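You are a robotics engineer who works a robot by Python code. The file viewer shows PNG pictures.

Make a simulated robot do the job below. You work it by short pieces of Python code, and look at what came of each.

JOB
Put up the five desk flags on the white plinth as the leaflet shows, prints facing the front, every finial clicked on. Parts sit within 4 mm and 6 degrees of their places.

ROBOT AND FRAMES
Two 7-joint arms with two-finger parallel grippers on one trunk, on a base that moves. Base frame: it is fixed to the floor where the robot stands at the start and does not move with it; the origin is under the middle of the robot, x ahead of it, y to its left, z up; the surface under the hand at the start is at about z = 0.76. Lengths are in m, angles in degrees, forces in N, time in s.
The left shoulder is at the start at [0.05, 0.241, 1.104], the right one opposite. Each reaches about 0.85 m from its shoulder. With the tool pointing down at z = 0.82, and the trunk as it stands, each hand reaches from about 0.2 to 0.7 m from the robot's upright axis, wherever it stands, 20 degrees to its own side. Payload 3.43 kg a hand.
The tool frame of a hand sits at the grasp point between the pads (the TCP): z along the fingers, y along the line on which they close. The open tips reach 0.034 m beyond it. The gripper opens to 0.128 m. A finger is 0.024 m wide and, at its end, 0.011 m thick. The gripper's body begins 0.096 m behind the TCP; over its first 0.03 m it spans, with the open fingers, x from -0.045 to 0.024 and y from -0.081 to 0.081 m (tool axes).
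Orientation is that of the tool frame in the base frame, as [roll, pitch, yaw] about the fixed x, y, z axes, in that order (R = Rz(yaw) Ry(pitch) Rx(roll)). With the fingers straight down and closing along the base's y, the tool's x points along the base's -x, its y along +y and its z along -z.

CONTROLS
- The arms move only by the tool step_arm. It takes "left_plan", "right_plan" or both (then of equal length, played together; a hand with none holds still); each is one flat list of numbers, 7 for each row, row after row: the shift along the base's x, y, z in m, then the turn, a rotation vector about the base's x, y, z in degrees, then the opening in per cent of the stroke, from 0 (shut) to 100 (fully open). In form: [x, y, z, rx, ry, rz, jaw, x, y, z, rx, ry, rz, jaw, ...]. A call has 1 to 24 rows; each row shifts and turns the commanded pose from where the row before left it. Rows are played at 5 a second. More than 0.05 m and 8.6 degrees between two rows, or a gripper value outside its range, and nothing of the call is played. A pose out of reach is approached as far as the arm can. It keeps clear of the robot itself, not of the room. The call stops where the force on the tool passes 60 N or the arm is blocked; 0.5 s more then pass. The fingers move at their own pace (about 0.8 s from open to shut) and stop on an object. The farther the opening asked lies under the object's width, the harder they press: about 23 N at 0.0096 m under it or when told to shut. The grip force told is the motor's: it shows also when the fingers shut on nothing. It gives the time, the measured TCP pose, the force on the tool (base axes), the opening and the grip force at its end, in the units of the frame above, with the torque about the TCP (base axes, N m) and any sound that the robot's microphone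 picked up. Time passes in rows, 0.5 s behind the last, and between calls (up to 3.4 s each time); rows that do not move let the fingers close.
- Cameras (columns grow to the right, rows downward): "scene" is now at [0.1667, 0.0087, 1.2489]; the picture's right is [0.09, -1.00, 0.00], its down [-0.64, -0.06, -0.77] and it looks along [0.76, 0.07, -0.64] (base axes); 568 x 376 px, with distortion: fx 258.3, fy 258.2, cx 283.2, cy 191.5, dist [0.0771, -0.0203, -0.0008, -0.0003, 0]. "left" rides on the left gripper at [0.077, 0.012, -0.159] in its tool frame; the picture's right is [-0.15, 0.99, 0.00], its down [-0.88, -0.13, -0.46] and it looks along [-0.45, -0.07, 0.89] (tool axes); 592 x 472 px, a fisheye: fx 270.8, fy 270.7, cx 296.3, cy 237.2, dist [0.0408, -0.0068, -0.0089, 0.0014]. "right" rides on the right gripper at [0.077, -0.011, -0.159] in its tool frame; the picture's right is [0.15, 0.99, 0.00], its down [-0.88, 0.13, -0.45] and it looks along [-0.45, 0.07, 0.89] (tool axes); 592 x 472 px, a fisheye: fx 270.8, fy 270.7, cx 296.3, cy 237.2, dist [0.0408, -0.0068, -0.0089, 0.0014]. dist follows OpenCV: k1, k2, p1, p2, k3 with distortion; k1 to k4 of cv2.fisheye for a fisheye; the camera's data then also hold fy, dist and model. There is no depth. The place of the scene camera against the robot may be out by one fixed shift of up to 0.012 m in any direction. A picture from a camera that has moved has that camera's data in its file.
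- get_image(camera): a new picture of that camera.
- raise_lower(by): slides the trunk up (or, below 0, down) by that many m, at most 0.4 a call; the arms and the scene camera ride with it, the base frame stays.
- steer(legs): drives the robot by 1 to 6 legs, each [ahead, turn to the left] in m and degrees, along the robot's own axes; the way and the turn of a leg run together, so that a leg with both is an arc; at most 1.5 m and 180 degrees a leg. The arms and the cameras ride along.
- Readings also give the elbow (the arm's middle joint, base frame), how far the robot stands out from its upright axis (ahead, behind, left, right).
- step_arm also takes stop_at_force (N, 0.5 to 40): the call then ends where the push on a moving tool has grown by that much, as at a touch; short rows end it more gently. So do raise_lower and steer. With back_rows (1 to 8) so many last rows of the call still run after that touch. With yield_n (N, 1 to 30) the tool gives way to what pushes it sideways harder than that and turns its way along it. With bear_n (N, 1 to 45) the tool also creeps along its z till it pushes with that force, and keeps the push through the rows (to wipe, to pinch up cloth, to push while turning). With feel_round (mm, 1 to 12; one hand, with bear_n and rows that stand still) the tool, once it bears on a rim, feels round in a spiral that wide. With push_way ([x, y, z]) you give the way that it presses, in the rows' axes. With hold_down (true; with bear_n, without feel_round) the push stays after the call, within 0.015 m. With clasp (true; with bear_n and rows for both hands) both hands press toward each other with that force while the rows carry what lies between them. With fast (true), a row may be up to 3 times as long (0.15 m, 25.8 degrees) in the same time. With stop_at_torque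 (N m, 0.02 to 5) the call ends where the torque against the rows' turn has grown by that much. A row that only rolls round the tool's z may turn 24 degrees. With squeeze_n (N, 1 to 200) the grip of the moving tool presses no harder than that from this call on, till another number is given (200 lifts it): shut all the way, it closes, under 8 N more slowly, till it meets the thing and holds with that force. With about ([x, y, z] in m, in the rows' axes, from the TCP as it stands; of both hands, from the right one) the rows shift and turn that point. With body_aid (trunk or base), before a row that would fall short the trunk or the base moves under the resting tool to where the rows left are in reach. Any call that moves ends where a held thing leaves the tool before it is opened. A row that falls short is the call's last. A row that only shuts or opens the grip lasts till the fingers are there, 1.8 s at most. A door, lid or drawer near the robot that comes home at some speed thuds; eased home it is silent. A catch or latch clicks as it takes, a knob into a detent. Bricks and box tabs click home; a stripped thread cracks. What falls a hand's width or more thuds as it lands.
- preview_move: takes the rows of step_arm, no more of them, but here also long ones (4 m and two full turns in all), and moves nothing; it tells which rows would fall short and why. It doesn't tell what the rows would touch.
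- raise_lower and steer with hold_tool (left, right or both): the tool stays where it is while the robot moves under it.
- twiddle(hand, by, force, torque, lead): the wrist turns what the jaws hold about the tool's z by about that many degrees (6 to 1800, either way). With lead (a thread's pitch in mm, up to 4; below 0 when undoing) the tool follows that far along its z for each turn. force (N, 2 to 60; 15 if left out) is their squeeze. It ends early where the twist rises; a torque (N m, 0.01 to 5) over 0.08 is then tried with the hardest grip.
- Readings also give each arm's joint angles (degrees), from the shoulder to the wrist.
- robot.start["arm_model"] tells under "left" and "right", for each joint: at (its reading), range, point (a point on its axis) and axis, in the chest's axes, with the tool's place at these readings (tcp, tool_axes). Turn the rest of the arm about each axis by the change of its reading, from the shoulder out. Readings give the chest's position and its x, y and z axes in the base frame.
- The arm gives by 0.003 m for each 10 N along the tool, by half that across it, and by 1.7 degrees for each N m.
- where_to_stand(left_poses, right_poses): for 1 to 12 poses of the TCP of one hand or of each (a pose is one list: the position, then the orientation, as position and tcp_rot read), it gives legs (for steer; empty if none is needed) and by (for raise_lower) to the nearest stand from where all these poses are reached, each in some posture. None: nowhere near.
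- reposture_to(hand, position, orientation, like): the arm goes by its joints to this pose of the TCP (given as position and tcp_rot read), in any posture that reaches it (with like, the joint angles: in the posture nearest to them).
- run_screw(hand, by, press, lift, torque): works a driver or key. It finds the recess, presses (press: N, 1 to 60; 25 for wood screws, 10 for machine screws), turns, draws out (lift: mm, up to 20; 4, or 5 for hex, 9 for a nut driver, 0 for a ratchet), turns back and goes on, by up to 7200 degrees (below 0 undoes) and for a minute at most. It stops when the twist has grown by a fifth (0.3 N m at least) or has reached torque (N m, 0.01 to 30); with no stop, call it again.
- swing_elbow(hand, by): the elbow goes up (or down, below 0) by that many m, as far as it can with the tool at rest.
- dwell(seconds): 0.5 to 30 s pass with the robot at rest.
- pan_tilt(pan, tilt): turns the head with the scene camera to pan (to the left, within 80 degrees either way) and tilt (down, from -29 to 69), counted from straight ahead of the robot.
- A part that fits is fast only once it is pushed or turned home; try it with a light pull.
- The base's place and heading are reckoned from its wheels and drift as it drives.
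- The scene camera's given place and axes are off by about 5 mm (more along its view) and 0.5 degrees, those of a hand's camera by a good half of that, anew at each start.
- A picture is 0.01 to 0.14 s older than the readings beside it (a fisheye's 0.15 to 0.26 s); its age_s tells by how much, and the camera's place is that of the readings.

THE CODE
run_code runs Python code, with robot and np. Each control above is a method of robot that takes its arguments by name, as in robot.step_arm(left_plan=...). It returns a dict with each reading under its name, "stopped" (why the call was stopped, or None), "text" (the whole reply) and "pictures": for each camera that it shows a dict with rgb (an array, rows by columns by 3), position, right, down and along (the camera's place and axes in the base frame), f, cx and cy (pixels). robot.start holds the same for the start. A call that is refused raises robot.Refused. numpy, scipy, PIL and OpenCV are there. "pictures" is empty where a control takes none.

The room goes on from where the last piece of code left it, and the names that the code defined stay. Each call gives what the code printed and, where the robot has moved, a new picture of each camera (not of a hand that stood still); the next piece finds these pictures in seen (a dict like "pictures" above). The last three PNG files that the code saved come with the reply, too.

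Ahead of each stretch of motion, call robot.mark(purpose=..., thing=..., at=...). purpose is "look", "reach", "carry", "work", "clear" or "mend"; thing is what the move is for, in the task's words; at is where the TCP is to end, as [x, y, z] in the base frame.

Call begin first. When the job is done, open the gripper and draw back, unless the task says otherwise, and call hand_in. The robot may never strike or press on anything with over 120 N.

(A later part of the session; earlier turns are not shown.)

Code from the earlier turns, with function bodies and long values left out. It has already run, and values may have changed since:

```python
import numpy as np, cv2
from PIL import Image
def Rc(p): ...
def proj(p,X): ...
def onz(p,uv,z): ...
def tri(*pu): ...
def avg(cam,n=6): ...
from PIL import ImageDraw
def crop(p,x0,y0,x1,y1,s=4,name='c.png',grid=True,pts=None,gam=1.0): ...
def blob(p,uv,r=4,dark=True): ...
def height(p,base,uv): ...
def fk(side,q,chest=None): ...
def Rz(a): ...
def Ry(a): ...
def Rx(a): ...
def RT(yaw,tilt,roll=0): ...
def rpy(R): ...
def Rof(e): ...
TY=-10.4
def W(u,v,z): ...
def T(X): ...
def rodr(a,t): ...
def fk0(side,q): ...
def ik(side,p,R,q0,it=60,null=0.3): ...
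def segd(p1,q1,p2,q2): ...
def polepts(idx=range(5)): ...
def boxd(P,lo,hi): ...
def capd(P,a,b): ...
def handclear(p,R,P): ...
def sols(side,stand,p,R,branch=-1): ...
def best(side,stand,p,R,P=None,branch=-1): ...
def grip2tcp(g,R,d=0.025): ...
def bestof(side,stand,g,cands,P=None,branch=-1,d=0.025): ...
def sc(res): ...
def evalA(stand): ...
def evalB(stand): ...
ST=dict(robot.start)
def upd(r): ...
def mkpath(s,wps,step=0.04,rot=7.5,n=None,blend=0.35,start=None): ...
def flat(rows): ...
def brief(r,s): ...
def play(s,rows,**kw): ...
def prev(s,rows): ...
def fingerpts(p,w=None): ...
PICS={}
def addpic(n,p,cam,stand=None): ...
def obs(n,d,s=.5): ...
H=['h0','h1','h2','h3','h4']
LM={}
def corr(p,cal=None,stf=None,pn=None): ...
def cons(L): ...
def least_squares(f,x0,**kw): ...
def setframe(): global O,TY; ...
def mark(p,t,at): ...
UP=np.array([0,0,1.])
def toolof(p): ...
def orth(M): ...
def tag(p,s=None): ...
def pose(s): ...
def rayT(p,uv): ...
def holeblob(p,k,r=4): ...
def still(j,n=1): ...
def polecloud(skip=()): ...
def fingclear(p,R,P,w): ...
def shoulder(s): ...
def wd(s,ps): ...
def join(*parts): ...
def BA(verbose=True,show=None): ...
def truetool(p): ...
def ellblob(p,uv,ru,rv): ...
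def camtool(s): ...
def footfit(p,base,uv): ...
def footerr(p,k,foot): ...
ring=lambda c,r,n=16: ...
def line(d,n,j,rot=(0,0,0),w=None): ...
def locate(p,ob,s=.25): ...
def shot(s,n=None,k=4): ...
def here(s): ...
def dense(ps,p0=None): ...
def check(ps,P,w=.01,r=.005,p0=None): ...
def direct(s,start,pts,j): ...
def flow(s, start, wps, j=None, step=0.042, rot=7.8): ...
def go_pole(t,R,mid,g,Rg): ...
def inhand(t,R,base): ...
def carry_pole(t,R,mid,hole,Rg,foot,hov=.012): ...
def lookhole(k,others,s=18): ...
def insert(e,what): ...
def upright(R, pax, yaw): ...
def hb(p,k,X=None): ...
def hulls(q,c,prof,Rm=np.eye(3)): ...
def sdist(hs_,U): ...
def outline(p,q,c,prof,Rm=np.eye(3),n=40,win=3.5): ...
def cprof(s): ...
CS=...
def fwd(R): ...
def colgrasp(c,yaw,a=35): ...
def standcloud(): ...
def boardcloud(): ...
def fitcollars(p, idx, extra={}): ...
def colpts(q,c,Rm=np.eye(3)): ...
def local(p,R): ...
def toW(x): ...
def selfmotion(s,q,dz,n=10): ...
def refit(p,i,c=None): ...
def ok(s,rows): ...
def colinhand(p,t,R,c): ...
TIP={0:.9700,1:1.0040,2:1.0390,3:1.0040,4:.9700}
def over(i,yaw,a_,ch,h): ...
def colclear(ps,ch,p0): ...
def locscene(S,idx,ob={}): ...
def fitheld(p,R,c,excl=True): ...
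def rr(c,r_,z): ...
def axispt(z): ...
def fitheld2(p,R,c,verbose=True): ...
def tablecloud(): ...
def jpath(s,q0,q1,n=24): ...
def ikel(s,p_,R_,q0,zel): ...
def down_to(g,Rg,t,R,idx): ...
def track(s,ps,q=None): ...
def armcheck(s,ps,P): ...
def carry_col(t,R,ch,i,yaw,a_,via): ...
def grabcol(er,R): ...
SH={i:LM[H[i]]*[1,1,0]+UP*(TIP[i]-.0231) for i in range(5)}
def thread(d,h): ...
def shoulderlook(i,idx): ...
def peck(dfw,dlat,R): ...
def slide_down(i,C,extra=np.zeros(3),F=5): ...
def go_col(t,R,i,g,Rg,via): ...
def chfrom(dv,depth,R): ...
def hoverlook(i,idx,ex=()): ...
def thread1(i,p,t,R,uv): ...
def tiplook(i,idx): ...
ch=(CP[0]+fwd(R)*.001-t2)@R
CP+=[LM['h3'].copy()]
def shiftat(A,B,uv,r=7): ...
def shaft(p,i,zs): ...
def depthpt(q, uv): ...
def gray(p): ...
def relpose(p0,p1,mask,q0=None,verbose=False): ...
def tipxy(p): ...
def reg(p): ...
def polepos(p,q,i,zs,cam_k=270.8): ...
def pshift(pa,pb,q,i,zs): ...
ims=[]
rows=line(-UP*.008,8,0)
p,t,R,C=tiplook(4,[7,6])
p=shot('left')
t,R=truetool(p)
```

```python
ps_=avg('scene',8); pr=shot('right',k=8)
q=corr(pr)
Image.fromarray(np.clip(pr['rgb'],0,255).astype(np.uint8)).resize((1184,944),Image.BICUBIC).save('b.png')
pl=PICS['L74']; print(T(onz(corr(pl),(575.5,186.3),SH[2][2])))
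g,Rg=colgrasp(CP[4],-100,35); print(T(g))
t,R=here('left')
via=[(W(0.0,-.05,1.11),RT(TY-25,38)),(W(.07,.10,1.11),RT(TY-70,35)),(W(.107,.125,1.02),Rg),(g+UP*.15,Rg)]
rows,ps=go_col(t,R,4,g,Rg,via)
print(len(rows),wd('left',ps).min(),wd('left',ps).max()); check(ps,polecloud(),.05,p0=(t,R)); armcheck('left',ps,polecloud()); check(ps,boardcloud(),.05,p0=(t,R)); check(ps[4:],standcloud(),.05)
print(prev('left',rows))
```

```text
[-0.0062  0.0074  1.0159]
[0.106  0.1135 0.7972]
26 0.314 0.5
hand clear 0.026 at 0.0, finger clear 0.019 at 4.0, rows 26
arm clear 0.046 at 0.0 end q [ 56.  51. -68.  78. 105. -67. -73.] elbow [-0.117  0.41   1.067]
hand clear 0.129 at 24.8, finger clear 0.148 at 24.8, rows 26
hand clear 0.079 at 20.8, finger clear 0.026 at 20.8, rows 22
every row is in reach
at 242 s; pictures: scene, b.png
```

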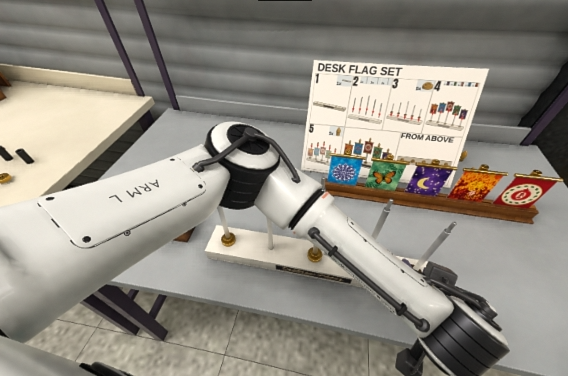

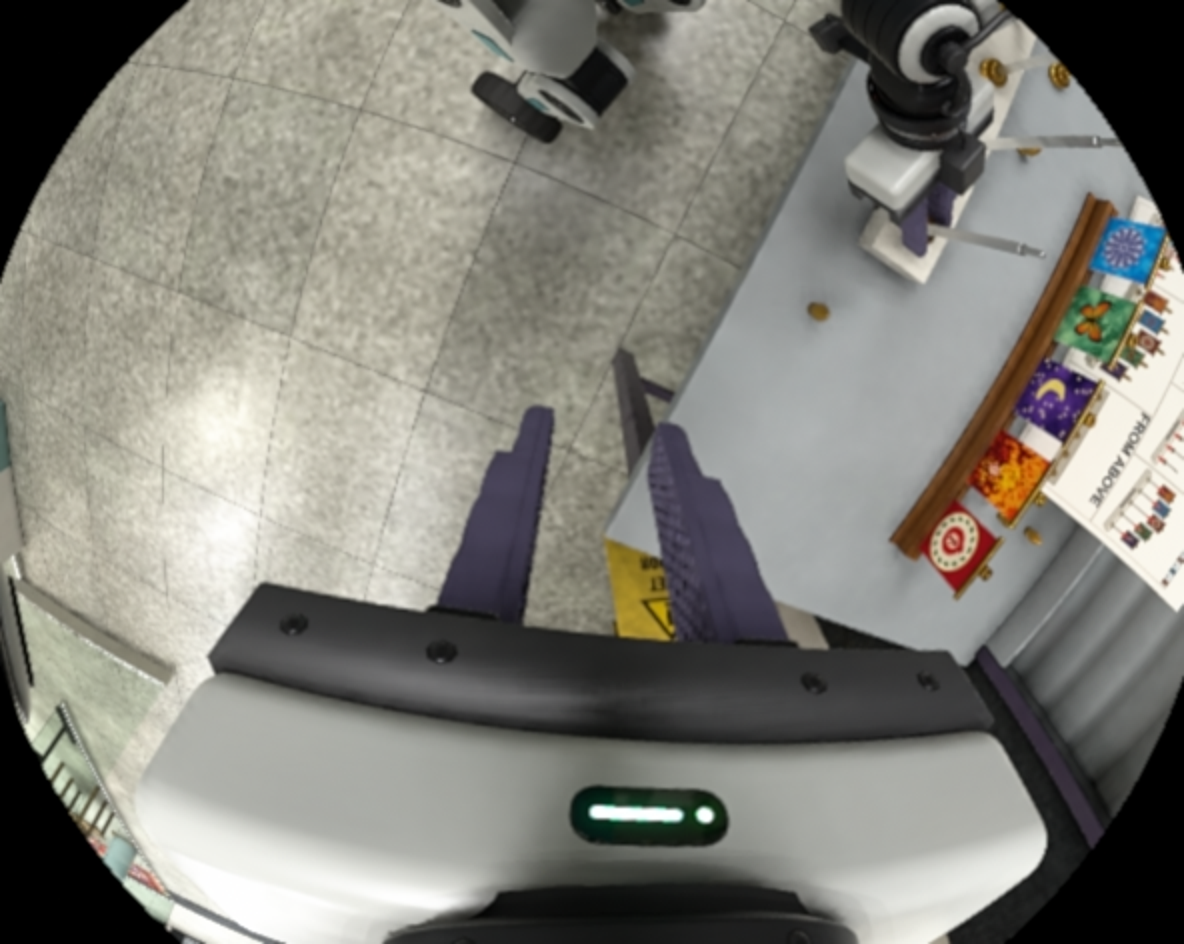

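```python
mark('clear','fourth collar',t+UP*.045)
r=play('left',np.r_[still(40),rows[:2]])
print(ST['left_opening'] if 'left_opening' in ST else [k for k in ST if 'left' in k])
mark('reach','last collar',g)
r=play('left',rows[2:])
CP.append(LM['h4'].copy())
p=shot('left'); t,R=fitcollars(p,[4]); print((g-t)@Rz(rpy(R)[2]-180)*1000,rpy(R),rpy(Rg))
crop(p,240,120,360,260,7,'a.png',pts=colpts(corr(p),CP[4]),gam=.7)
```

```text
left stop: None T [-0.026  -0.1886  0.8724] rpy [179.8, 44.1, 153.4] F [0.2, -0.3, 0.2] M [-0.02, -0.01, 0.01] w 0.051 0.1 q [79.0, -3.7, -105.7, 99.3, 34.1, -90.6, 108.9] el [-0.058  0.117  1.114] cz 1.1768
   > left joints allow a turn about the tool's z of: [120.0, -120.0]
['left_position', 'left_tcp_rot', 'left_ft_force', 'left_ft_torque', 'left_grip_width', 'left_finger_force', 'left_joint angles', 'left_elbow', 'trunk travel left (down, up)', "left joints allow a turn about the tool's z of", 'left_mean force', 'stopped in row 9 (left hand)', 'stopped in row 11 (left hand)', 'stopped in row 7 (left hand)', 'stopped in row 5 (left hand)', 'the left tool went since the first touch', 'stopped in row 2 (left hand)', 'stopped in row 8 (left hand)', 'stopped in row 12 (left hand)', 'left hand out of reach, approached as far as the arm can', 'stopped in row 6 (left hand)', 'stopped in row 10 (left hand)', 'stopped in row 4 (left hand)']
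left stop: None T [0.1062 0.1143 0.8153] rpy [-179.8, 34.8, 68.8] F [1.0, 0.1, 0.2] M [-0.02, -0.01, 0.03] w 0.051 0.0 q [57.8, 51.4, -71.1, 77.0, 106.4, -65.7, -73.4] el [-0.114  0.407  1.072] cz 1.1772
   > left joints allow a turn about the tool's z of: [100.0, -250.0]
pts [(4, 21, np.float64(0.79))] pn [1.1 0.1 0.3] [-0.05 -0.03 -0.11]
[ -0.6352   1.1087 -18.7701] [-179.7409   34.8037   68.9457] [180.      35.      68.6871]
at 249 s; pictures: scene, left, a.png
```

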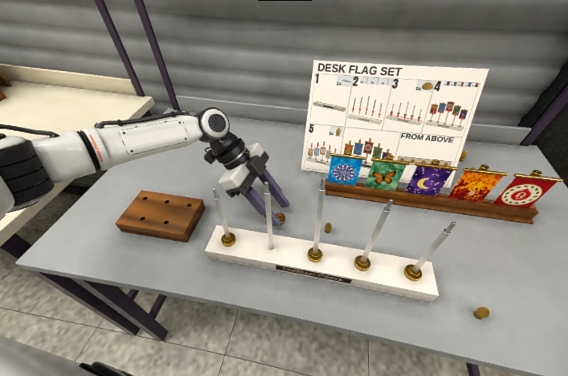

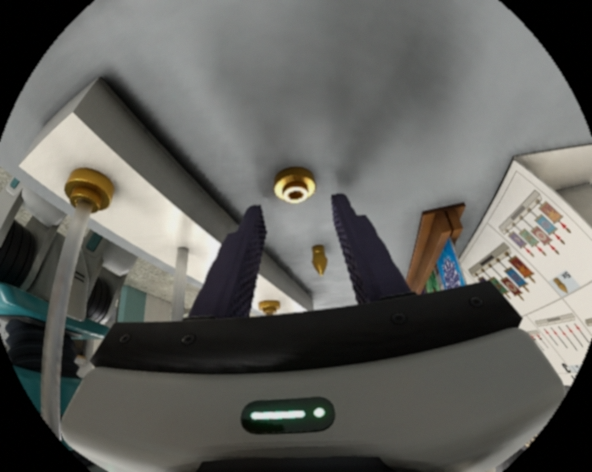

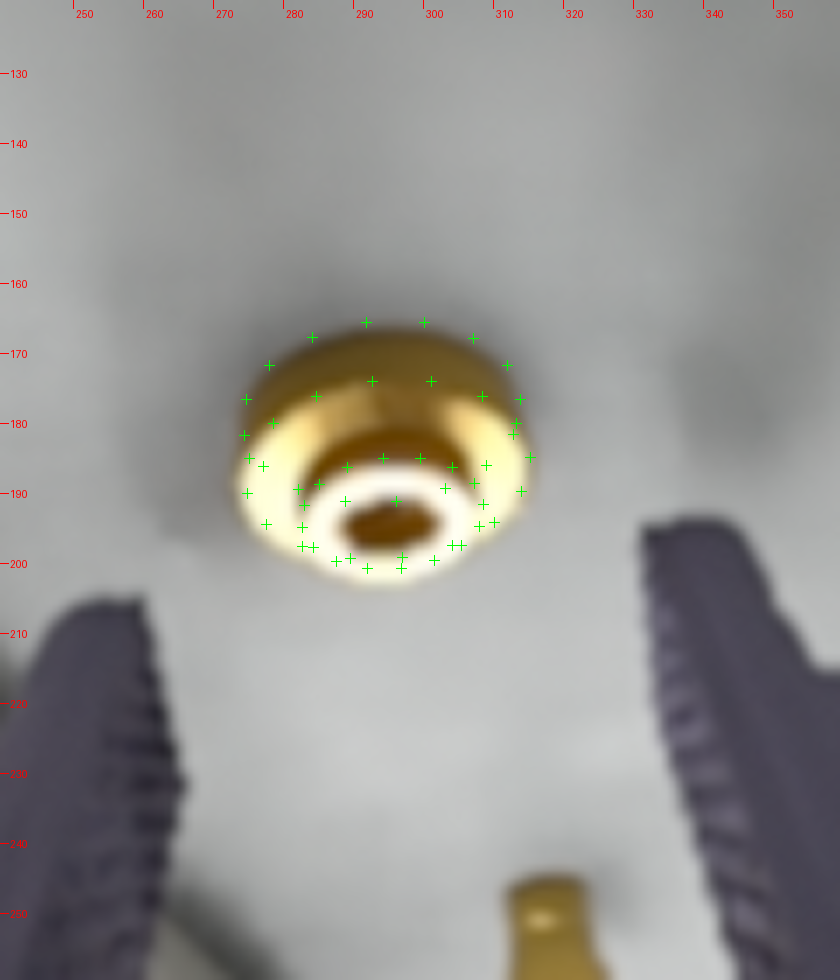

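```python
LM['c4top']=CP[4]+UP*.0141
t,R=fitcollars(p,[5],extra={'c4top':(295.2,194.3)}); print((g-t)@Rz(rpy(R)[2]-180)*1000, proj(corr(p),LM['c4top']))
crop(p,260,150,330,220,12,'a.png',pts=colpts(corr(p),CP[4]),gam=.7)
crop(p,50,155,130,230,10,'b.png',pts=colpts(corr(p),CP[5]),gam=.7)
```

```text
pts [(5, 36, np.float64(0.29))] pn [ 1.2  0.1 -0.6] [-0.06 -0.08 -0.06]
[ -0.5993   0.8042 -17.88  ] [295.2746 194.2353]
at 249 s; pictures: a.png, b.png
```

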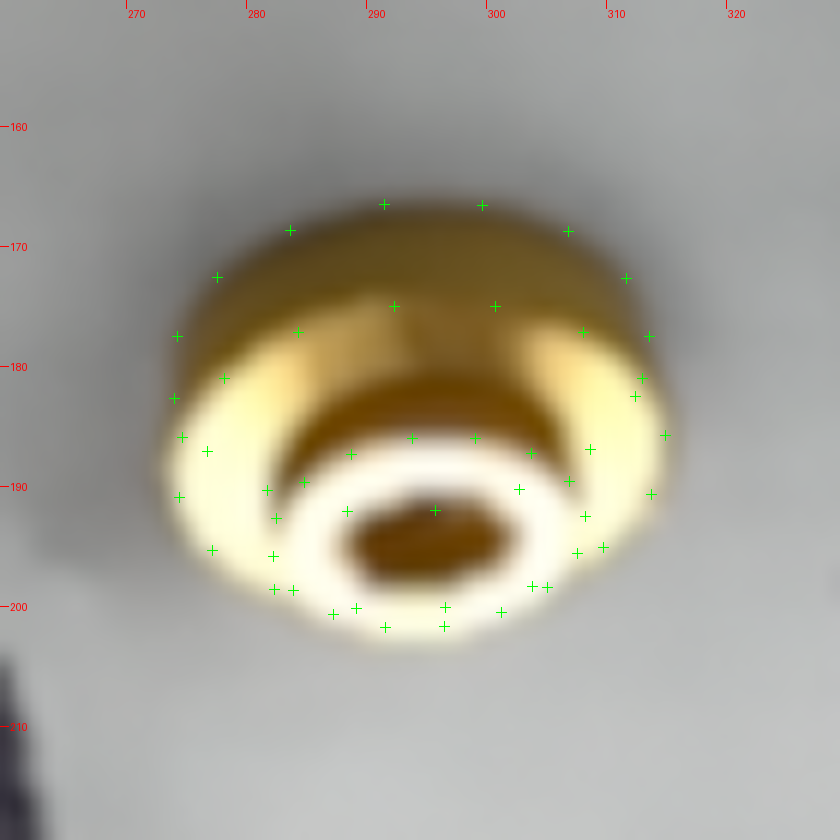

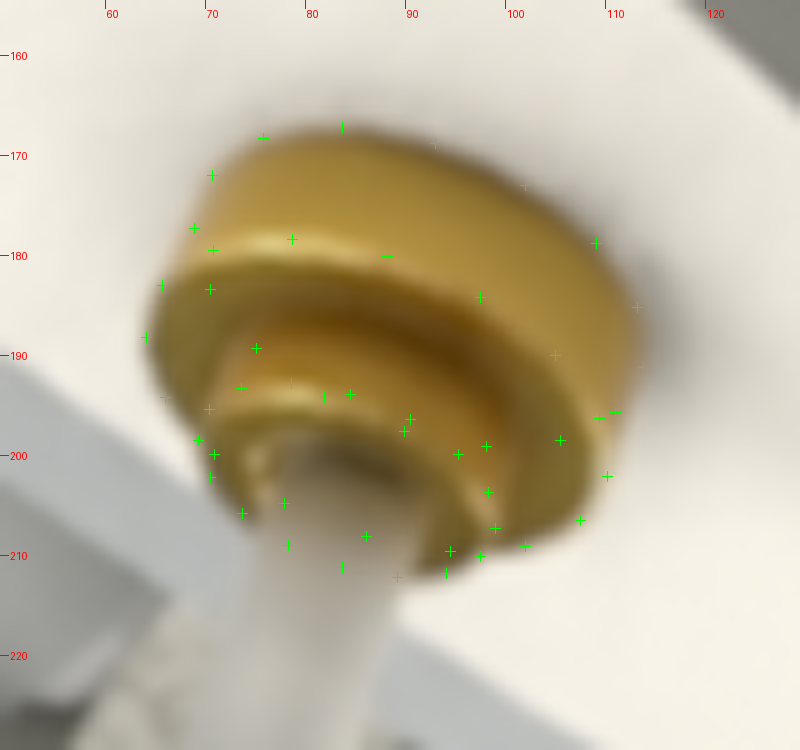

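```python
d=g-t
rows=np.r_[line(d,4,40,w=[7,6,3,2]),still(40)]; ok('left',rows); r=play('left',rows,stop_at_force=4)
p=shot('left'); t,R=fitcollars(p,[5]); print((g-t)@Rz(rpy(R)[2]-180)*1000, proj(corr(p),LM['c4top']))
crop(p,255,165,335,235,12,'a.png',pts=colpts(corr(p),CP[4]),gam=.7)
```

```text
left stop: None T [0.1058 0.1143 0.7981] rpy [-179.7, 34.8, 68.8] F [-0.3, -0.1, 0.4] M [-0.02, 0.01, 0.03] w 0.051 0.1 q [56.3, 50.2, -71.1, 74.6, 106.2, -64.8, -75.5] el [-0.118  0.404  1.065] cz 1.1772
   > left joints allow a turn about the tool's z of: [90.0, -250.0]
pts [(5, 36, np.float64(0.32))] pn [-0.2 -1.4 -0.4] [ 0.   -0.08  0.  ]
[ 0.0821  0.4216 -1.7057] [296.8105 212.5865]
at 250 s; pictures: scene, left, a.png
```

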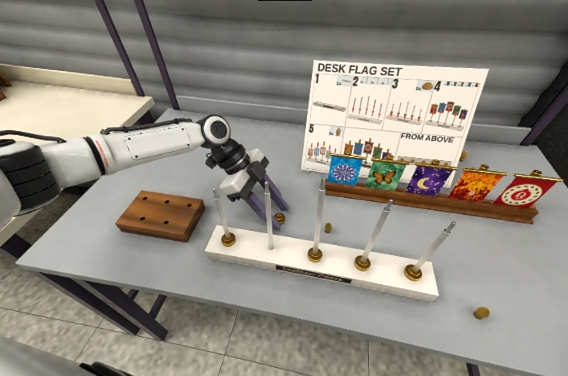

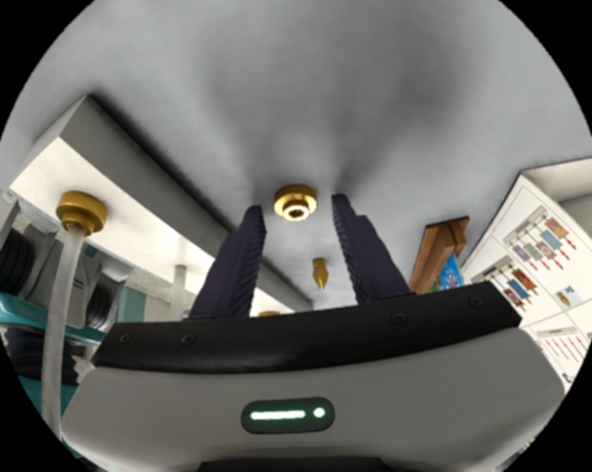

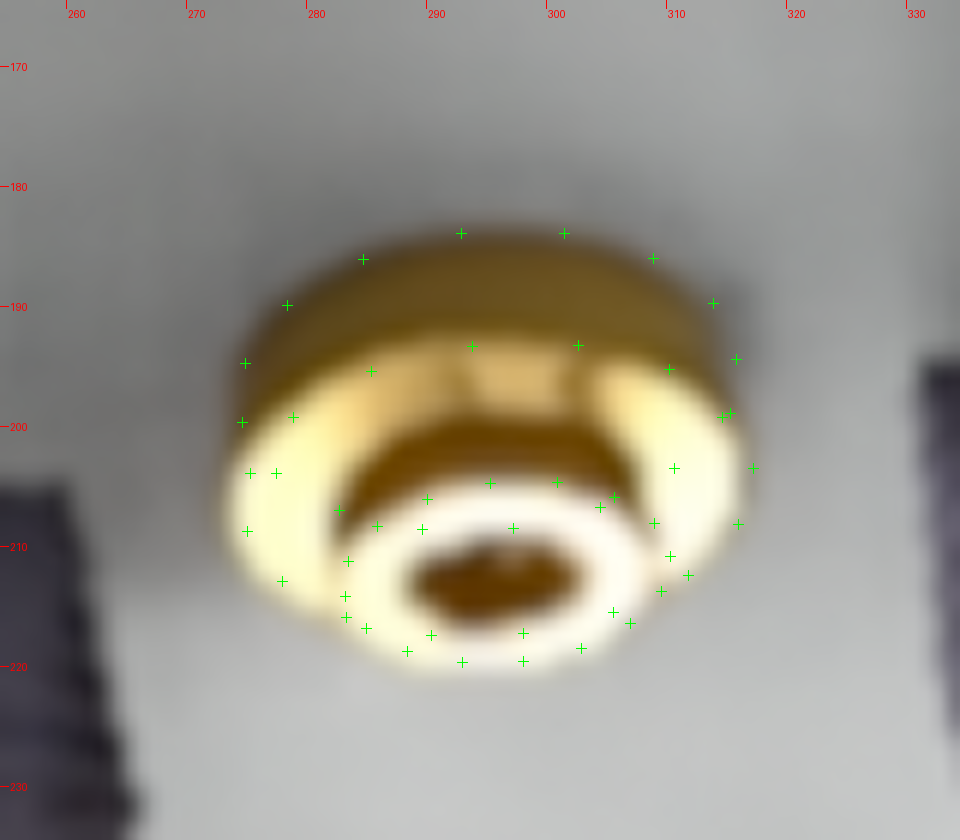

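```python
rows=np.r_[line(-UP*.0026,2,40),still(40)]; r=play('left',rows,stop_at_force=3)
p=shot('left'); t,R=fitcollars(p,[5]); print((g-t)@Rz(rpy(R)[2]-180)*1000, proj(corr(p),LM['c4top']))
crop(p,255,165,335,235,12,'a.png',pts=colpts(corr(p),CP[4]),gam=.7)
```

```text
left stop: None T [0.1065 0.1147 0.7965] rpy [-179.8, 34.8, 68.8] F [-0.8, 0.0, -0.2] M [-0.02, -0.03, 0.0] w 0.051 0.1 q [56.1, 50.2, -71.1, 74.5, 106.2, -64.7, -75.7] el [-0.116  0.404  1.065] cz 1.1772
   > left joints allow a turn about the tool's z of: [90.0, -250.0]
pts [(5, 35, np.float64(0.4))] pn [-0.1 -0.9 -1.1] [-0.05 -0.08 -0.02]
[1.4082 0.5031 0.4775] [297.3397 216.0868]
at 251 s; pictures: scene, a.png
```

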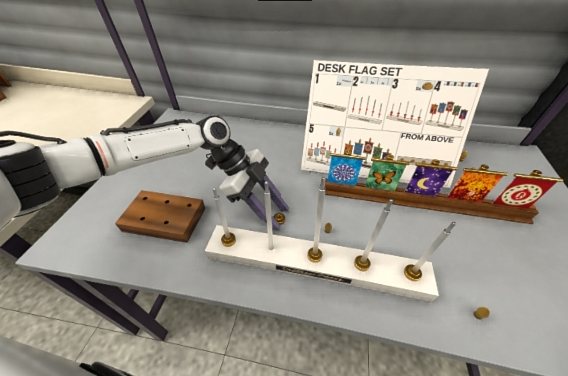

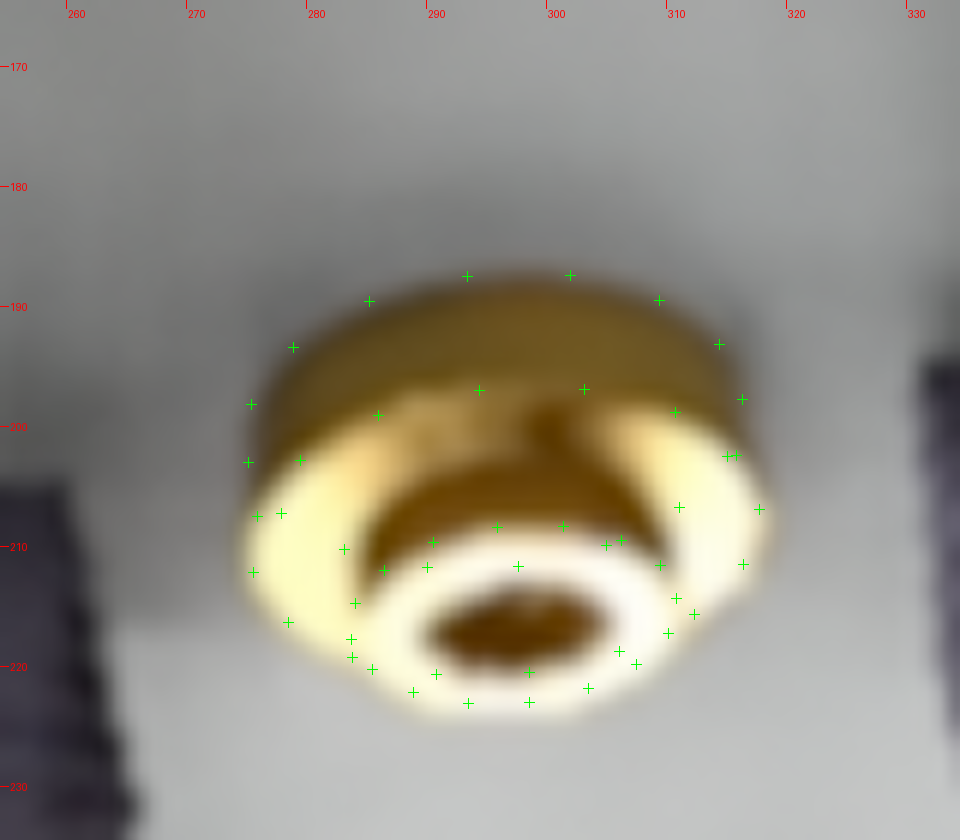

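```python
r=play('left',still(0))
p=shot('left'); t,R=fitcollars(p,[5]); ch=R.T@(CP[4]-t); print(ch,rpy(R))
crop(p,255,165,335,235,12,'a.png',pts=colpts(camtool('left'),ch,R.T),gam=.7)
ch[1]=.0005
a_=rpy(R)[1]
for yaw in(10,0):
    Rm=RT(TY-100,a_)
    via=[(W(.105,.115,.99),Rm),(W(.09,.115,1.075),RT(TY-75,a_)),(W(.02,.105,1.085),RT(TY-15,a_))]
    rows,ps=carry_col(t,R,ch,1,yaw,a_,via)
    print(len(rows),wd('left',ps).min(),wd('left',ps).max(),colclear(ps[:-4],ch,(t,R))); check(ps,polecloud(),.03,p0=(t,R)); armcheck('left',ps,polecloud()); check(ps,boardcloud(),.03,p0=(t,R))
    dn=direct('left',ps[-1],[(ps[-1][0]-UP*z,ps[-1][1]) for z in np.linspace(.04,.215,5)],0)
    check(dn[1],polecloud(),.05,p0=ps[-1]); armcheck('left',ps+dn[1],polecloud())
    print(prev('left',np.r_[rows,dn[0]]))
```

```text
left stop: None T [0.1066 0.1147 0.7965] rpy [-179.8, 34.8, 68.8] F [-0.2, 0.4, 0.7] M [-0.01, 0.01, 0.03] w 0.0287 23.0 q [56.1, 50.2, -71.0, 74.5, 106.2, -64.7, -75.7] el [-0.116  0.404  1.065] cz 1.1772
   > left joints allow a turn about the tool's z of: [90.0, -250.0]
pts [(5, 35, np.float64(0.4))] pn [-0.  -1.  -1.2] [-0.05 -0.07 -0.03]
[0.01   0.0005 0.0366] [-179.7817   34.7908   68.91  ]
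23 0.258 0.504 0.031199588107746923
hand clear 0.032 at 3.0, finger clear 0.012 at 21.8, rows 23
arm clear 0.072 at 0.0 end q [  92.   42.  -77.  138.   69. -114.  111.] elbow [-0.061  0.357  1.19 ]
hand clear 0.128 at 0.0, finger clear 0.156 at 0.0, rows 23
hand clear 0.016 at 3.8, finger clear 0.020 at 0.0, rows 5
arm clear 0.072 at 0.0 end q [  69.   41. -103.  130.   29.  -97.  117.] elbow [-0.078  0.359  1.084]
every row is in reach
22 0.241 0.504 0.03548002387082616
hand clear 0.032 at 3.0, finger clear 0.012 at 20.8, rows 22
arm clear 0.072 at 0.0 end q [  91.   48.  -75.  141.   68. -108.   99.] elbow [-0.075  0.385  1.186]
hand clear 0.128 at 0.0, finger clear 0.156 at 0.0, rows 22
hand clear 0.026 at 3.8, finger clear 0.020 at 0.0, rows 5
arm clear 0.072 at 0.0 end q [  65.   47. -101.  133.   24.  -90.  106.] elbow [-0.096  0.389  1.081]
every row is in reach
at 252 s; pictures: scene, left, a.png
```

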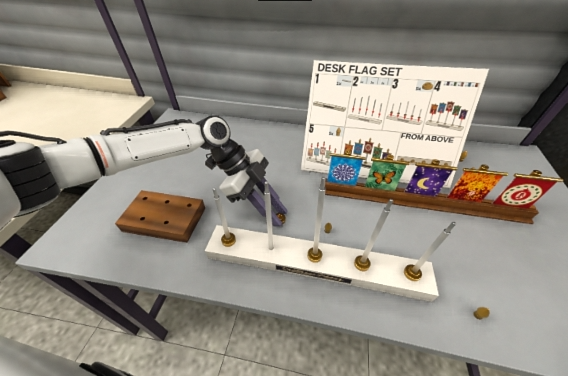

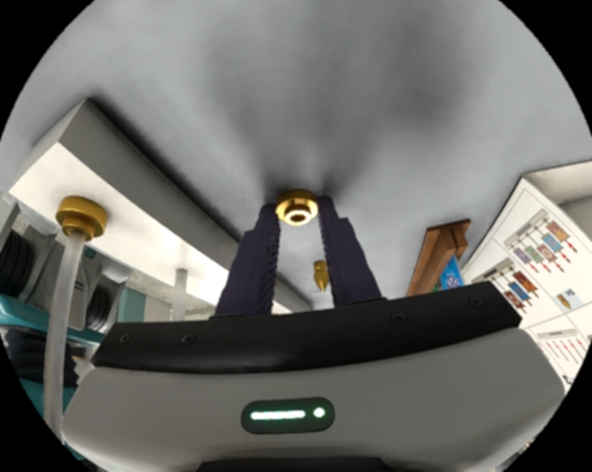

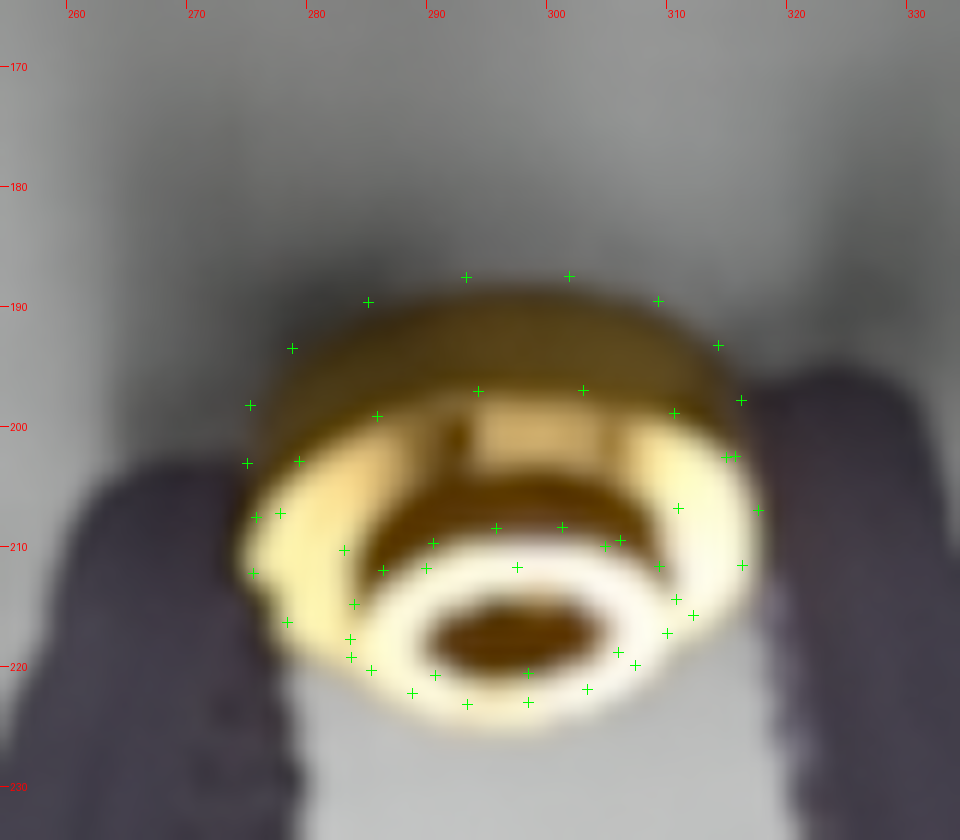

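```python
X=onz(corr(p),(297.3,217.5),CP[4][2]+.0141)-UP*.0141; ch=R.T@(X-t); print(ch)
LEAN={2:(W(-.0062,.0074,0)-W(0,0,0))/(SH[2][2]-.78)}
def polecloud(skip=()): return np.array([LM[H[i]]*[1,1,0]+UP*z+LEAN.get(i,np.zeros(3))*(z-.78) for i in range(5) if i not in skip for z in np.arange(TIP[i],0.79,-0.006)])
rows,ps=carry_col(t,R,ch,1,2,a_,via)
print(len(rows),wd('left',ps).min(),colclear(ps[:-4],ch,(t,R))); check(ps,polecloud(),.03,p0=(t,R))
dn=direct('left',ps[-1],[(ps[-1][0]-UP*z,ps[-1][1]) for z in np.linspace(.04,.215,5)],0)
check(dn[1],polecloud(),.05,p0=ps[-1]); ok('left',np.r_[rows,dn[0]])
mark('carry','last collar',ps[-1][0]); r=play('left',rows)
p,t,R=hoverlook(1,[5,6]); print(T(t+R@ch))
```

```text
[0.0085 0.0003 0.0376]
22 0.243 0.033906962717565436
hand clear 0.032 at 3.0, finger clear 0.012 at 20.8, rows 22
hand clear 0.019 at 2.5, finger clear 0.020 at 0.0, rows 5
left stop: None T [-0.0131  0.0974  1.0457] rpy [179.5, 34.8, 170.2] F [0.6, -0.2, 0.0] M [0.0, -0.01, 0.0] w 0.0287 23.0 q [99.3, 47.5, -83.1, 140.5, 71.0, -104.1, 103.3] el [-0.08   0.382  1.216] cz 1.1765
   > left joints allow a turn about the tool's z of: [280.0, -70.0]
pts [(5, 37, np.float64(0.29)), (6, 37, np.float64(0.33))] pn [-0.5  0.6 -1.1] [0.11 0.06 0.01]
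model shoulder px [291.4184 171.8048]
[0.0011 0.0988 1.0108]
at 257 s; pictures: scene, left, a.png
```

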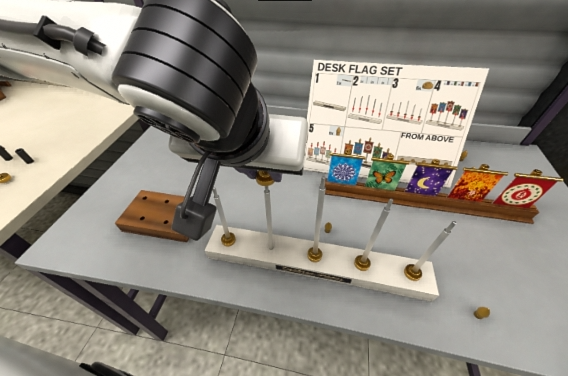

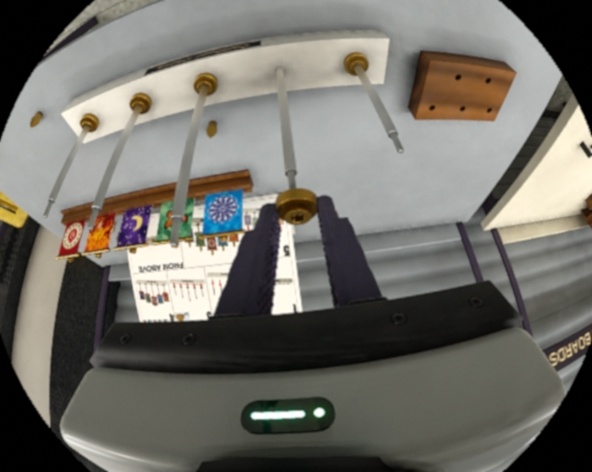

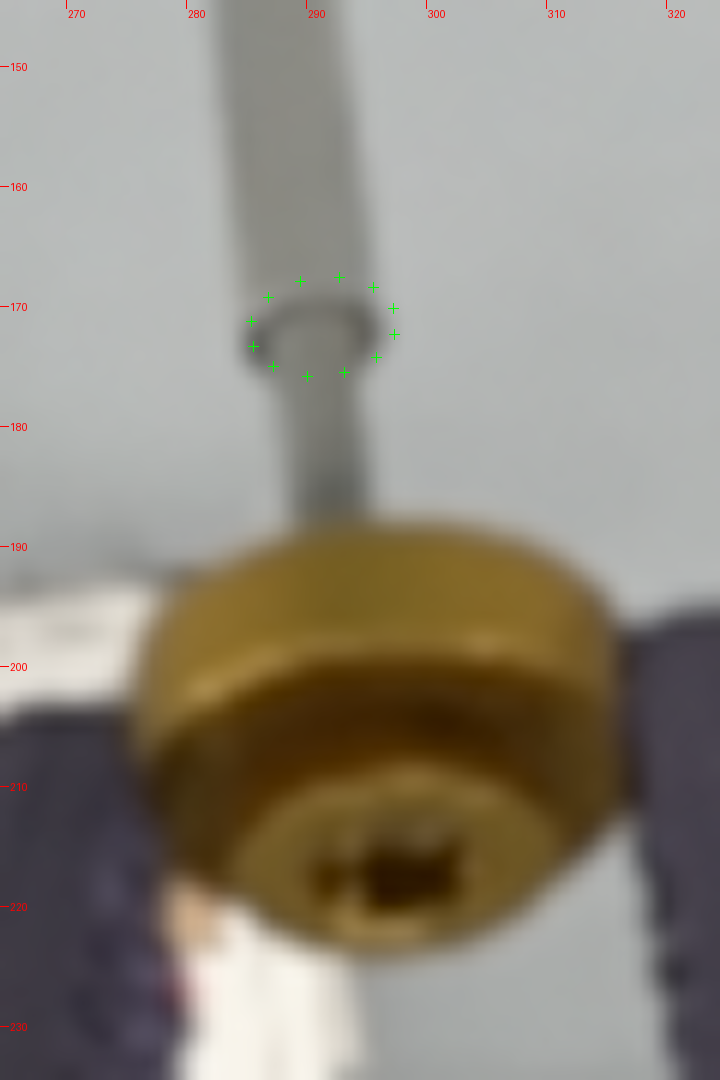

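```python
t,R=fitcollars(p,[5,6,7,8]); print(proj(corr(p),SH[1]),proj(corr(p),LM['h1']))
c2,Rm,tl=fitheld2(p,R,ch); print(c2,tl)
ct=camtool('left'); up=R.T@UP
for c_ in(ch,c2,np.array([.01,.0005,.0366])): print(proj(ct,c_+up*.0141),T(t+R@c_))
X=onz(corr(p),(290.4,172.6),SH[1][2]); print(T(X)); print(shaft(p,1,[.82,.85,.88,.91,.94,.97]))
crop(p,255,165,335,235,12,'a.png',pts=colpts(ct,c2,Rm),gam=.7)
```

```text
pts [(5, 36, np.float64(0.28)), (6, 37, np.float64(0.42)), (7, 38, np.float64(0.26)), (8, 40, np.float64(0.27))] pn [-0.5  0.5 -1.4] [0.14 0.05 0.01]
[291.3812 172.0137] [279.3838  68.8571]
L100 shift [-0.42  0.1 ] near side up by -4.7 57 0.22
[0.0085 0.0004 0.0376] -4.697231985177985
[297.5132 217.4585] [0.0011 0.0989 1.0105]
[297.6504 217.4473] [0.0011 0.099  1.0105]
[297.4262 216.1246] [-0.0007  0.099   1.0105]
[0.0006 0.0974 0.9809]
[(0.82, 77, np.float64(0.75), np.float64(12.5), np.float64(280.93)), (0.85, 89, np.float64(-0.58), np.float64(9.3), np.float64(281.28)), (0.88, 103, np.float64(-1.29), np.float64(9.9), np.float64(282.24)), (0.91, 120, np.float64(-0.47), np.float64(9.6), np.float64(284.87)), (0.94, 139, np.float64(-0.75), np.float64(9.8), np.float64(286.79)), (0.97, 163, np.float64(-0.68), np.float64(10.0), np.float64(289.49))]
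at 257 s; pictures: a.png
```

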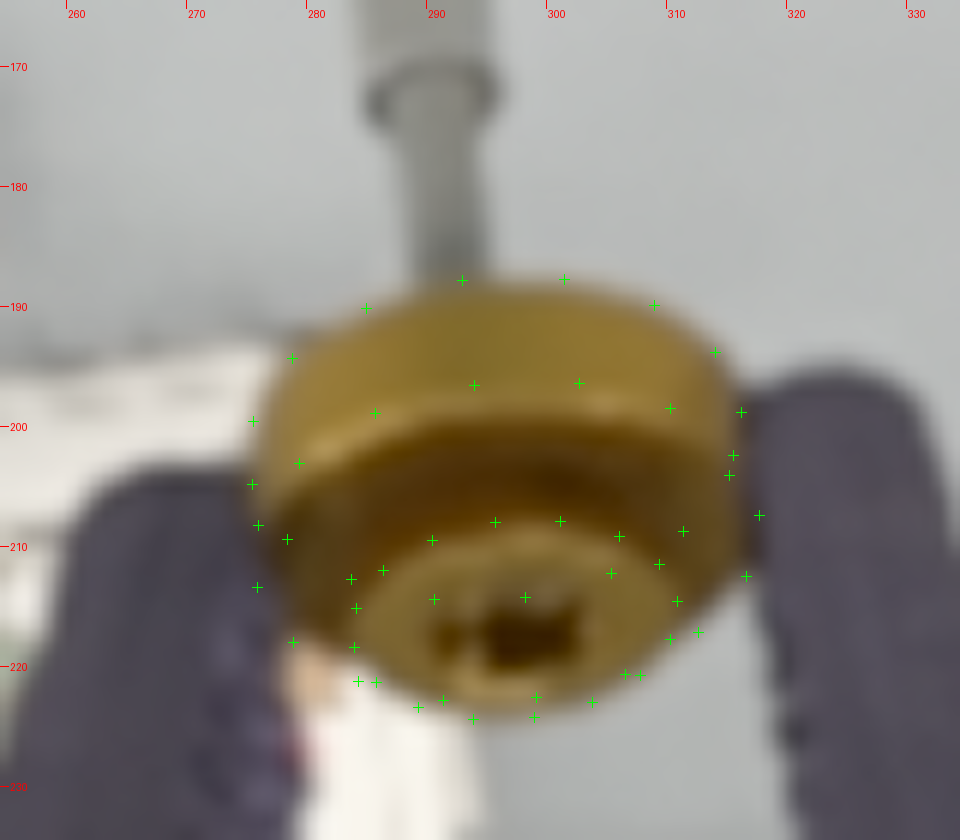

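```python
for n in PICS:
    if n[0]=='L' and n[1:].isdigit() and 40<=int(n[1:])<=100:
        pp=PICS[n]; Rr=pp['tR']
        if abs(rpy(Rr)[1]-35)>1.5: continue
        try:
            U=outline(pp,ct,ch,cprof(CS),Rr.T@Rz(rpy(Rr)[2]-180),n=90,win=2.5)
            if len(U)>35: c3,_,tl=fitheld2(pp,Rr,np.array([.0085,.0003,.0376])); print('   ',c3,T(pp['tp']))
        except Exception as e: pass
```

```text
L100 shift [-0.5   0.17] near side up by -4.6 57 0.21
    [0.0086 0.0005 0.0375] [-0.0126  0.0971  1.0479]
at 257 s; pictures: none, as the robot has not moved
```

```python
cand=[n for n in PICS if n[0]=='L' and abs(rpy(PICS[n]['tR'])[1]-35)<2 and T(PICS[n]['tp'])[2]>.95]
print([(n,T(PICS[n]['tp']).round(3).tolist()) for n in cand])
sel=cand[-13:]; ims=[]
for n in sel[-12:]:
    crop(PICS[n],272,178,322,236,6,'t.png',gam=.7); im=Image.open('t.png'); ImageDraw.Draw(im).text((120,330),n,fill=(0,255,255)); ims.append(np.array(im))
while len(ims)%4: ims.append(ims[-1]*0)
Image.fromarray(np.vstack([np.hstack(ims[i:i+4]) for i in range(0,len(ims),4)])).save('a.png')
```

```text
Traceback (most recent call last):
  File "code139", line 1, in <module>
    cand=[n for n in PICS if n[0]=='L' and abs(rpy(PICS[n]['tR'])[1]-35)<2 and T(PICS[n]['tp'])[2]>.95]
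                                                   ~~~~~~~^^^^^^
KeyError: 'tR'
at 257 s; pictures: none, as the robot has not moved
```

```python
cand=[n for n in PICS if n[0]=='L' and 'tR' in PICS[n] and abs(rpy(PICS[n]['tR'])[1]-35)<2 and T(PICS[n]['tp'])[2]>.95]
print([(n,T(PICS[n]['tp']).round(3).tolist()) for n in cand])
ims=[]
for n in cand[-12:]:
    crop(PICS[n],272,178,322,236,6,'t.png',gam=.7); im=Image.open('t.png'); ImageDraw.Draw(im).text((120,330),n,fill=(0,255,255)); ims.append(np.array(im))
while len(ims)%4: ims.append(ims[-1]*0)
Image.fromarray(np.vstack([np.hstack(ims[i:i+4]) for i in range(0,len(ims),4)])).save('a.png')
```

```text
[('L38', [-0.007, 0.206, 1.013]), ('L39', [-0.007, 0.206, 1.013]), ('L40', [-0.006, 0.206, 0.983]), ('L41', [-0.007, 0.206, 0.983]), ('L42', [-0.008, 0.208, 0.983]), ('L48', [-0.011, 0.004, 1.082]), ('L49', [-0.011, 0.004, 1.082]), ('L50', [-0.013, 0.001, 1.052]), ('L51', [-0.013, 0.002, 1.052]), ('L52', [-0.014, 0.003, 1.055]), ('L53', [-0.014, 0.004, 1.039]), ('L54', [-0.015, 0.002, 1.02]), ('L59', [-0.012, -0.095, 1.045]), ('L60', [-0.012, -0.097, 1.018]), ('L61', [-0.011, -0.095, 1.018]), ('L62', [-0.011, -0.096, 1.017]), ('L63', [-0.014, -0.095, 1.017]), ('L64', [-0.012, -0.096, 1.017]), ('L65', [-0.012, -0.095, 1.018]), ('L66', [-0.012, -0.095, 1.005]), ('L100', [-0.013, 0.097, 1.048])]
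at 257 s; pictures: t.png, a.png
```

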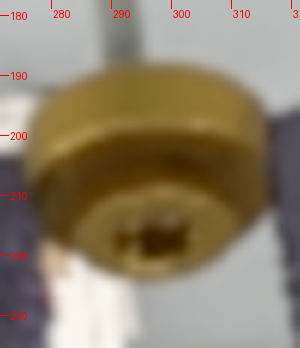

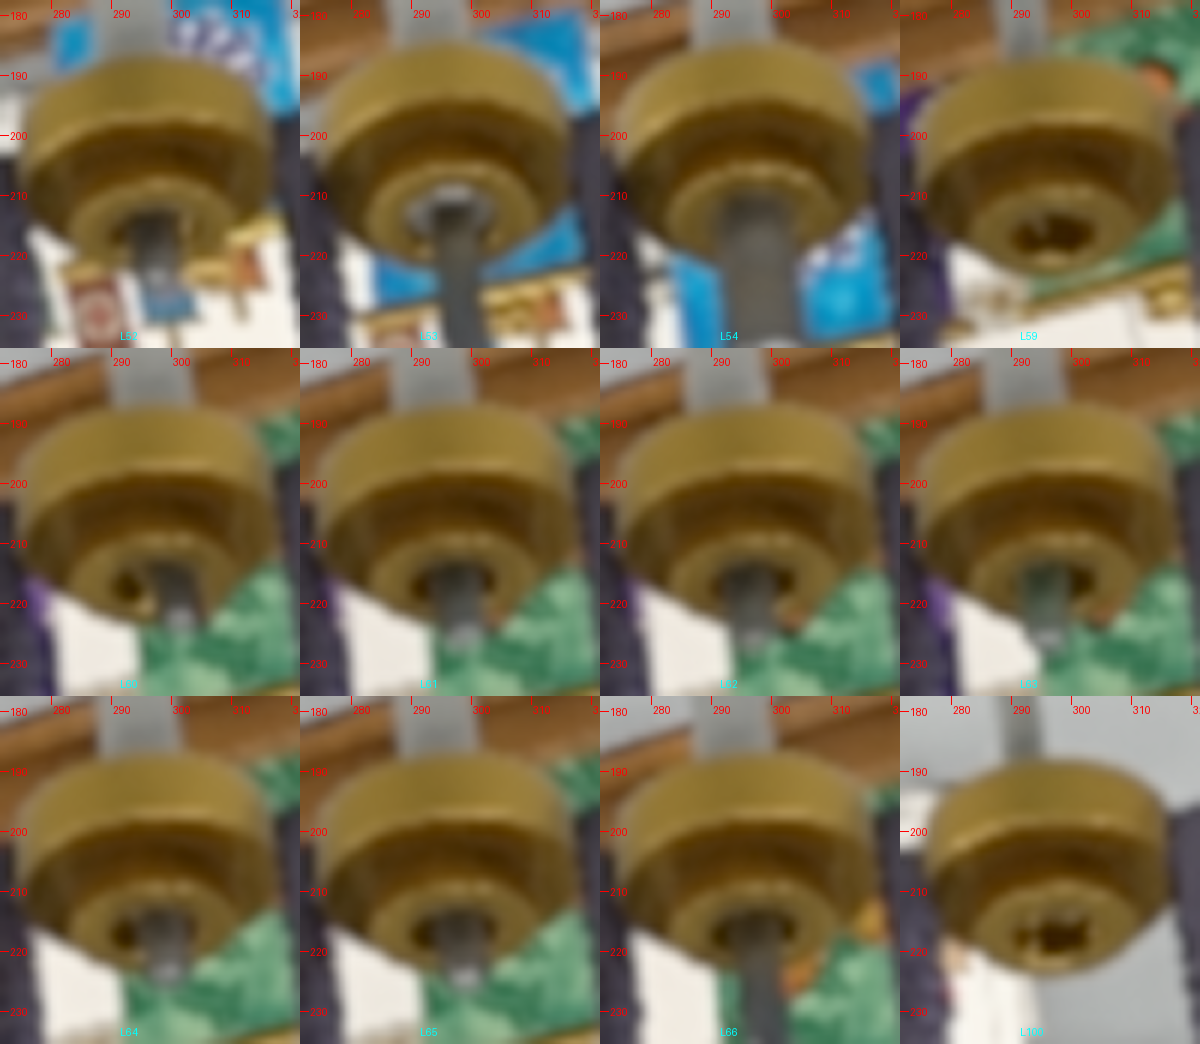

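```python
ch=np.array([.009,.0005,.0376]); pH=p
r=thread1(1,p,t,R,(290.4,172.5))
p,t,R,C=tiplook(1,[5,6,7,8]); print(shaft(p,1,[.85,.88,.91,.94,.96]))
```

```text
[0.0005 0.0974 0.9809] [0.0007 0.099  1.0103] [ -0.3158  -1.6234 -29.377 ]
left stop: None T [-0.015   0.0964  1.019 ] rpy [179.5, 34.8, 170.2] F [-0.7, 0.1, -0.6] M [0.01, 0.01, 0.04] w 0.0287 22.9 q [95.6, 47.2, -86.2, 141.7, 65.3, -102.9, 105.0] el [-0.075  0.381  1.201] cz 1.1766
   > left joints allow a turn about the tool's z of: [290.0, -70.0]
pts [(5, 37, np.float64(0.25)), (6, 36, np.float64(0.51)), (7, 37, np.float64(0.24)), (8, 37, np.float64(0.19))] pn [-0.6  0.3 -0.2] [-0.01 -0.1  -0.02]
collar [-0.0003  0.0971  0.9832] over shoulder 0.0023
[(0.85, 102, np.float64(0.1), np.float64(10.2), np.float64(285.51)), (0.88, 118, np.float64(-0.15), np.float64(10.1), np.float64(287.27)), (0.91, 138, np.float64(-0.42), np.float64(9.8), np.float64(289.3)), (0.94, 161, np.float64(-0.32), np.float64(9.9), np.float64(292.14)), (0.96, 178, np.float64(-0.21), np.float64(9.7), np.float64(294.35))]
at 258 s; pictures: scene, left, a.png
```

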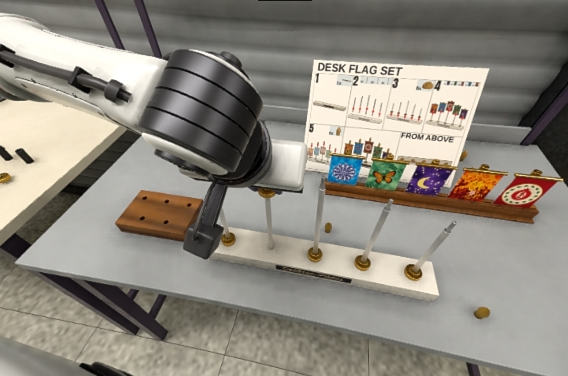

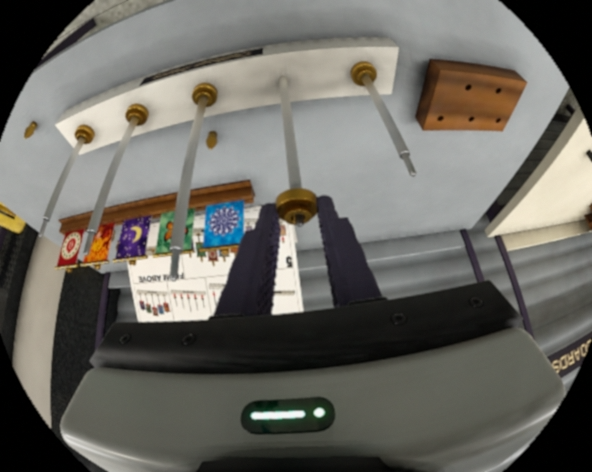

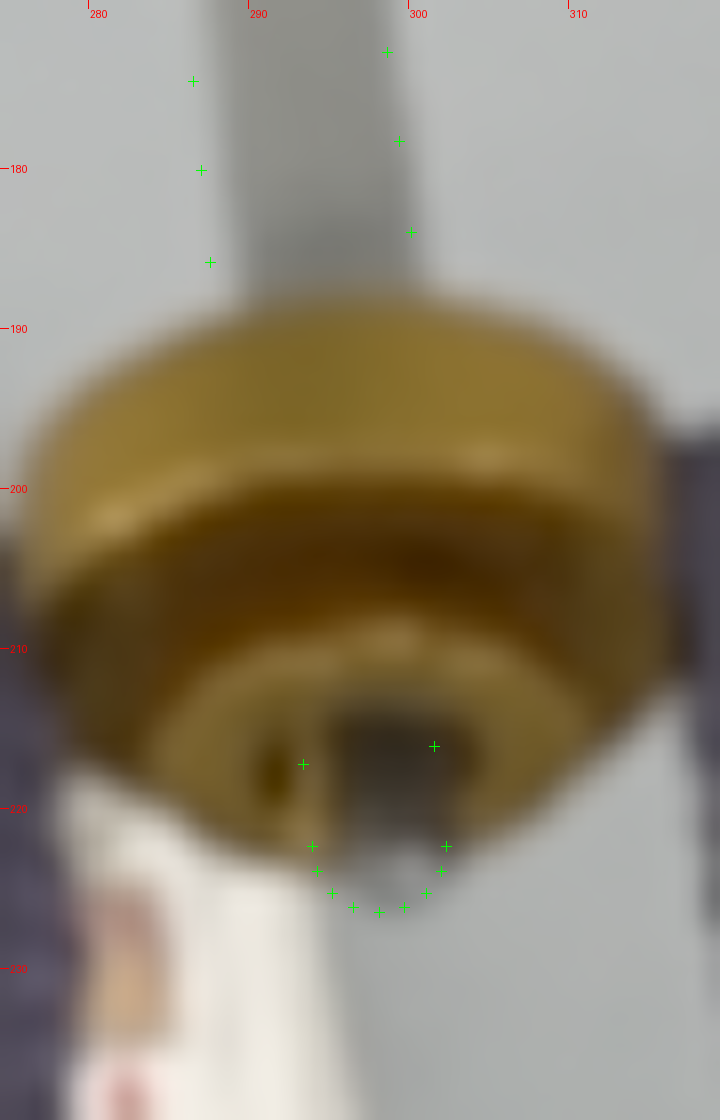

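```python
d=.0008*R[:,1]+.0008*fwd(R); d[2]=0
rows=np.r_[line(d,1,0),still(0)]; r=play('left',rows)
p,t,R,C=tiplook(1,[5,6,7,8]); print(shaft(p,1,[.85,.88,.91,.94,.96]))
```

```text
left stop: None T [-0.0137  0.0968  1.0191] rpy [179.5, 34.6, 170.2] F [-0.4, -0.2, 0.3] M [-0.01, 0.01, 0.01] w 0.0287 22.3 q [95.6, 47.3, -86.1, 141.4, 65.4, -102.8, 104.7] el [-0.075  0.381  1.201] cz 1.1765
   > left joints allow a turn about the tool's z of: [290.0, -70.0]
pts [(5, 37, np.float64(0.21)), (6, 36, np.float64(0.44)), (7, 37, np.float64(0.28)), (8, 38, np.float64(0.31))] pn [-0.5 -0.  -1. ] [-0.01 -0.02  0.01]
collar [0.0009 0.0968 0.983 ] over shoulder 0.0021
[(0.85, 102, np.float64(0.05), np.float64(10.5), np.float64(285.59)), (0.88, 118, np.float64(-0.12), np.float64(9.9), np.float64(287.42)), (0.91, 137, np.float64(-0.38), np.float64(9.6), np.float64(289.49)), (0.94, 160, np.float64(-0.2), np.float64(9.8), np.float64(292.43)), (0.96, 177, np.float64(-0.25), np.float64(9.7), np.float64(294.47))]
at 259 s; pictures: scene, a.png
```

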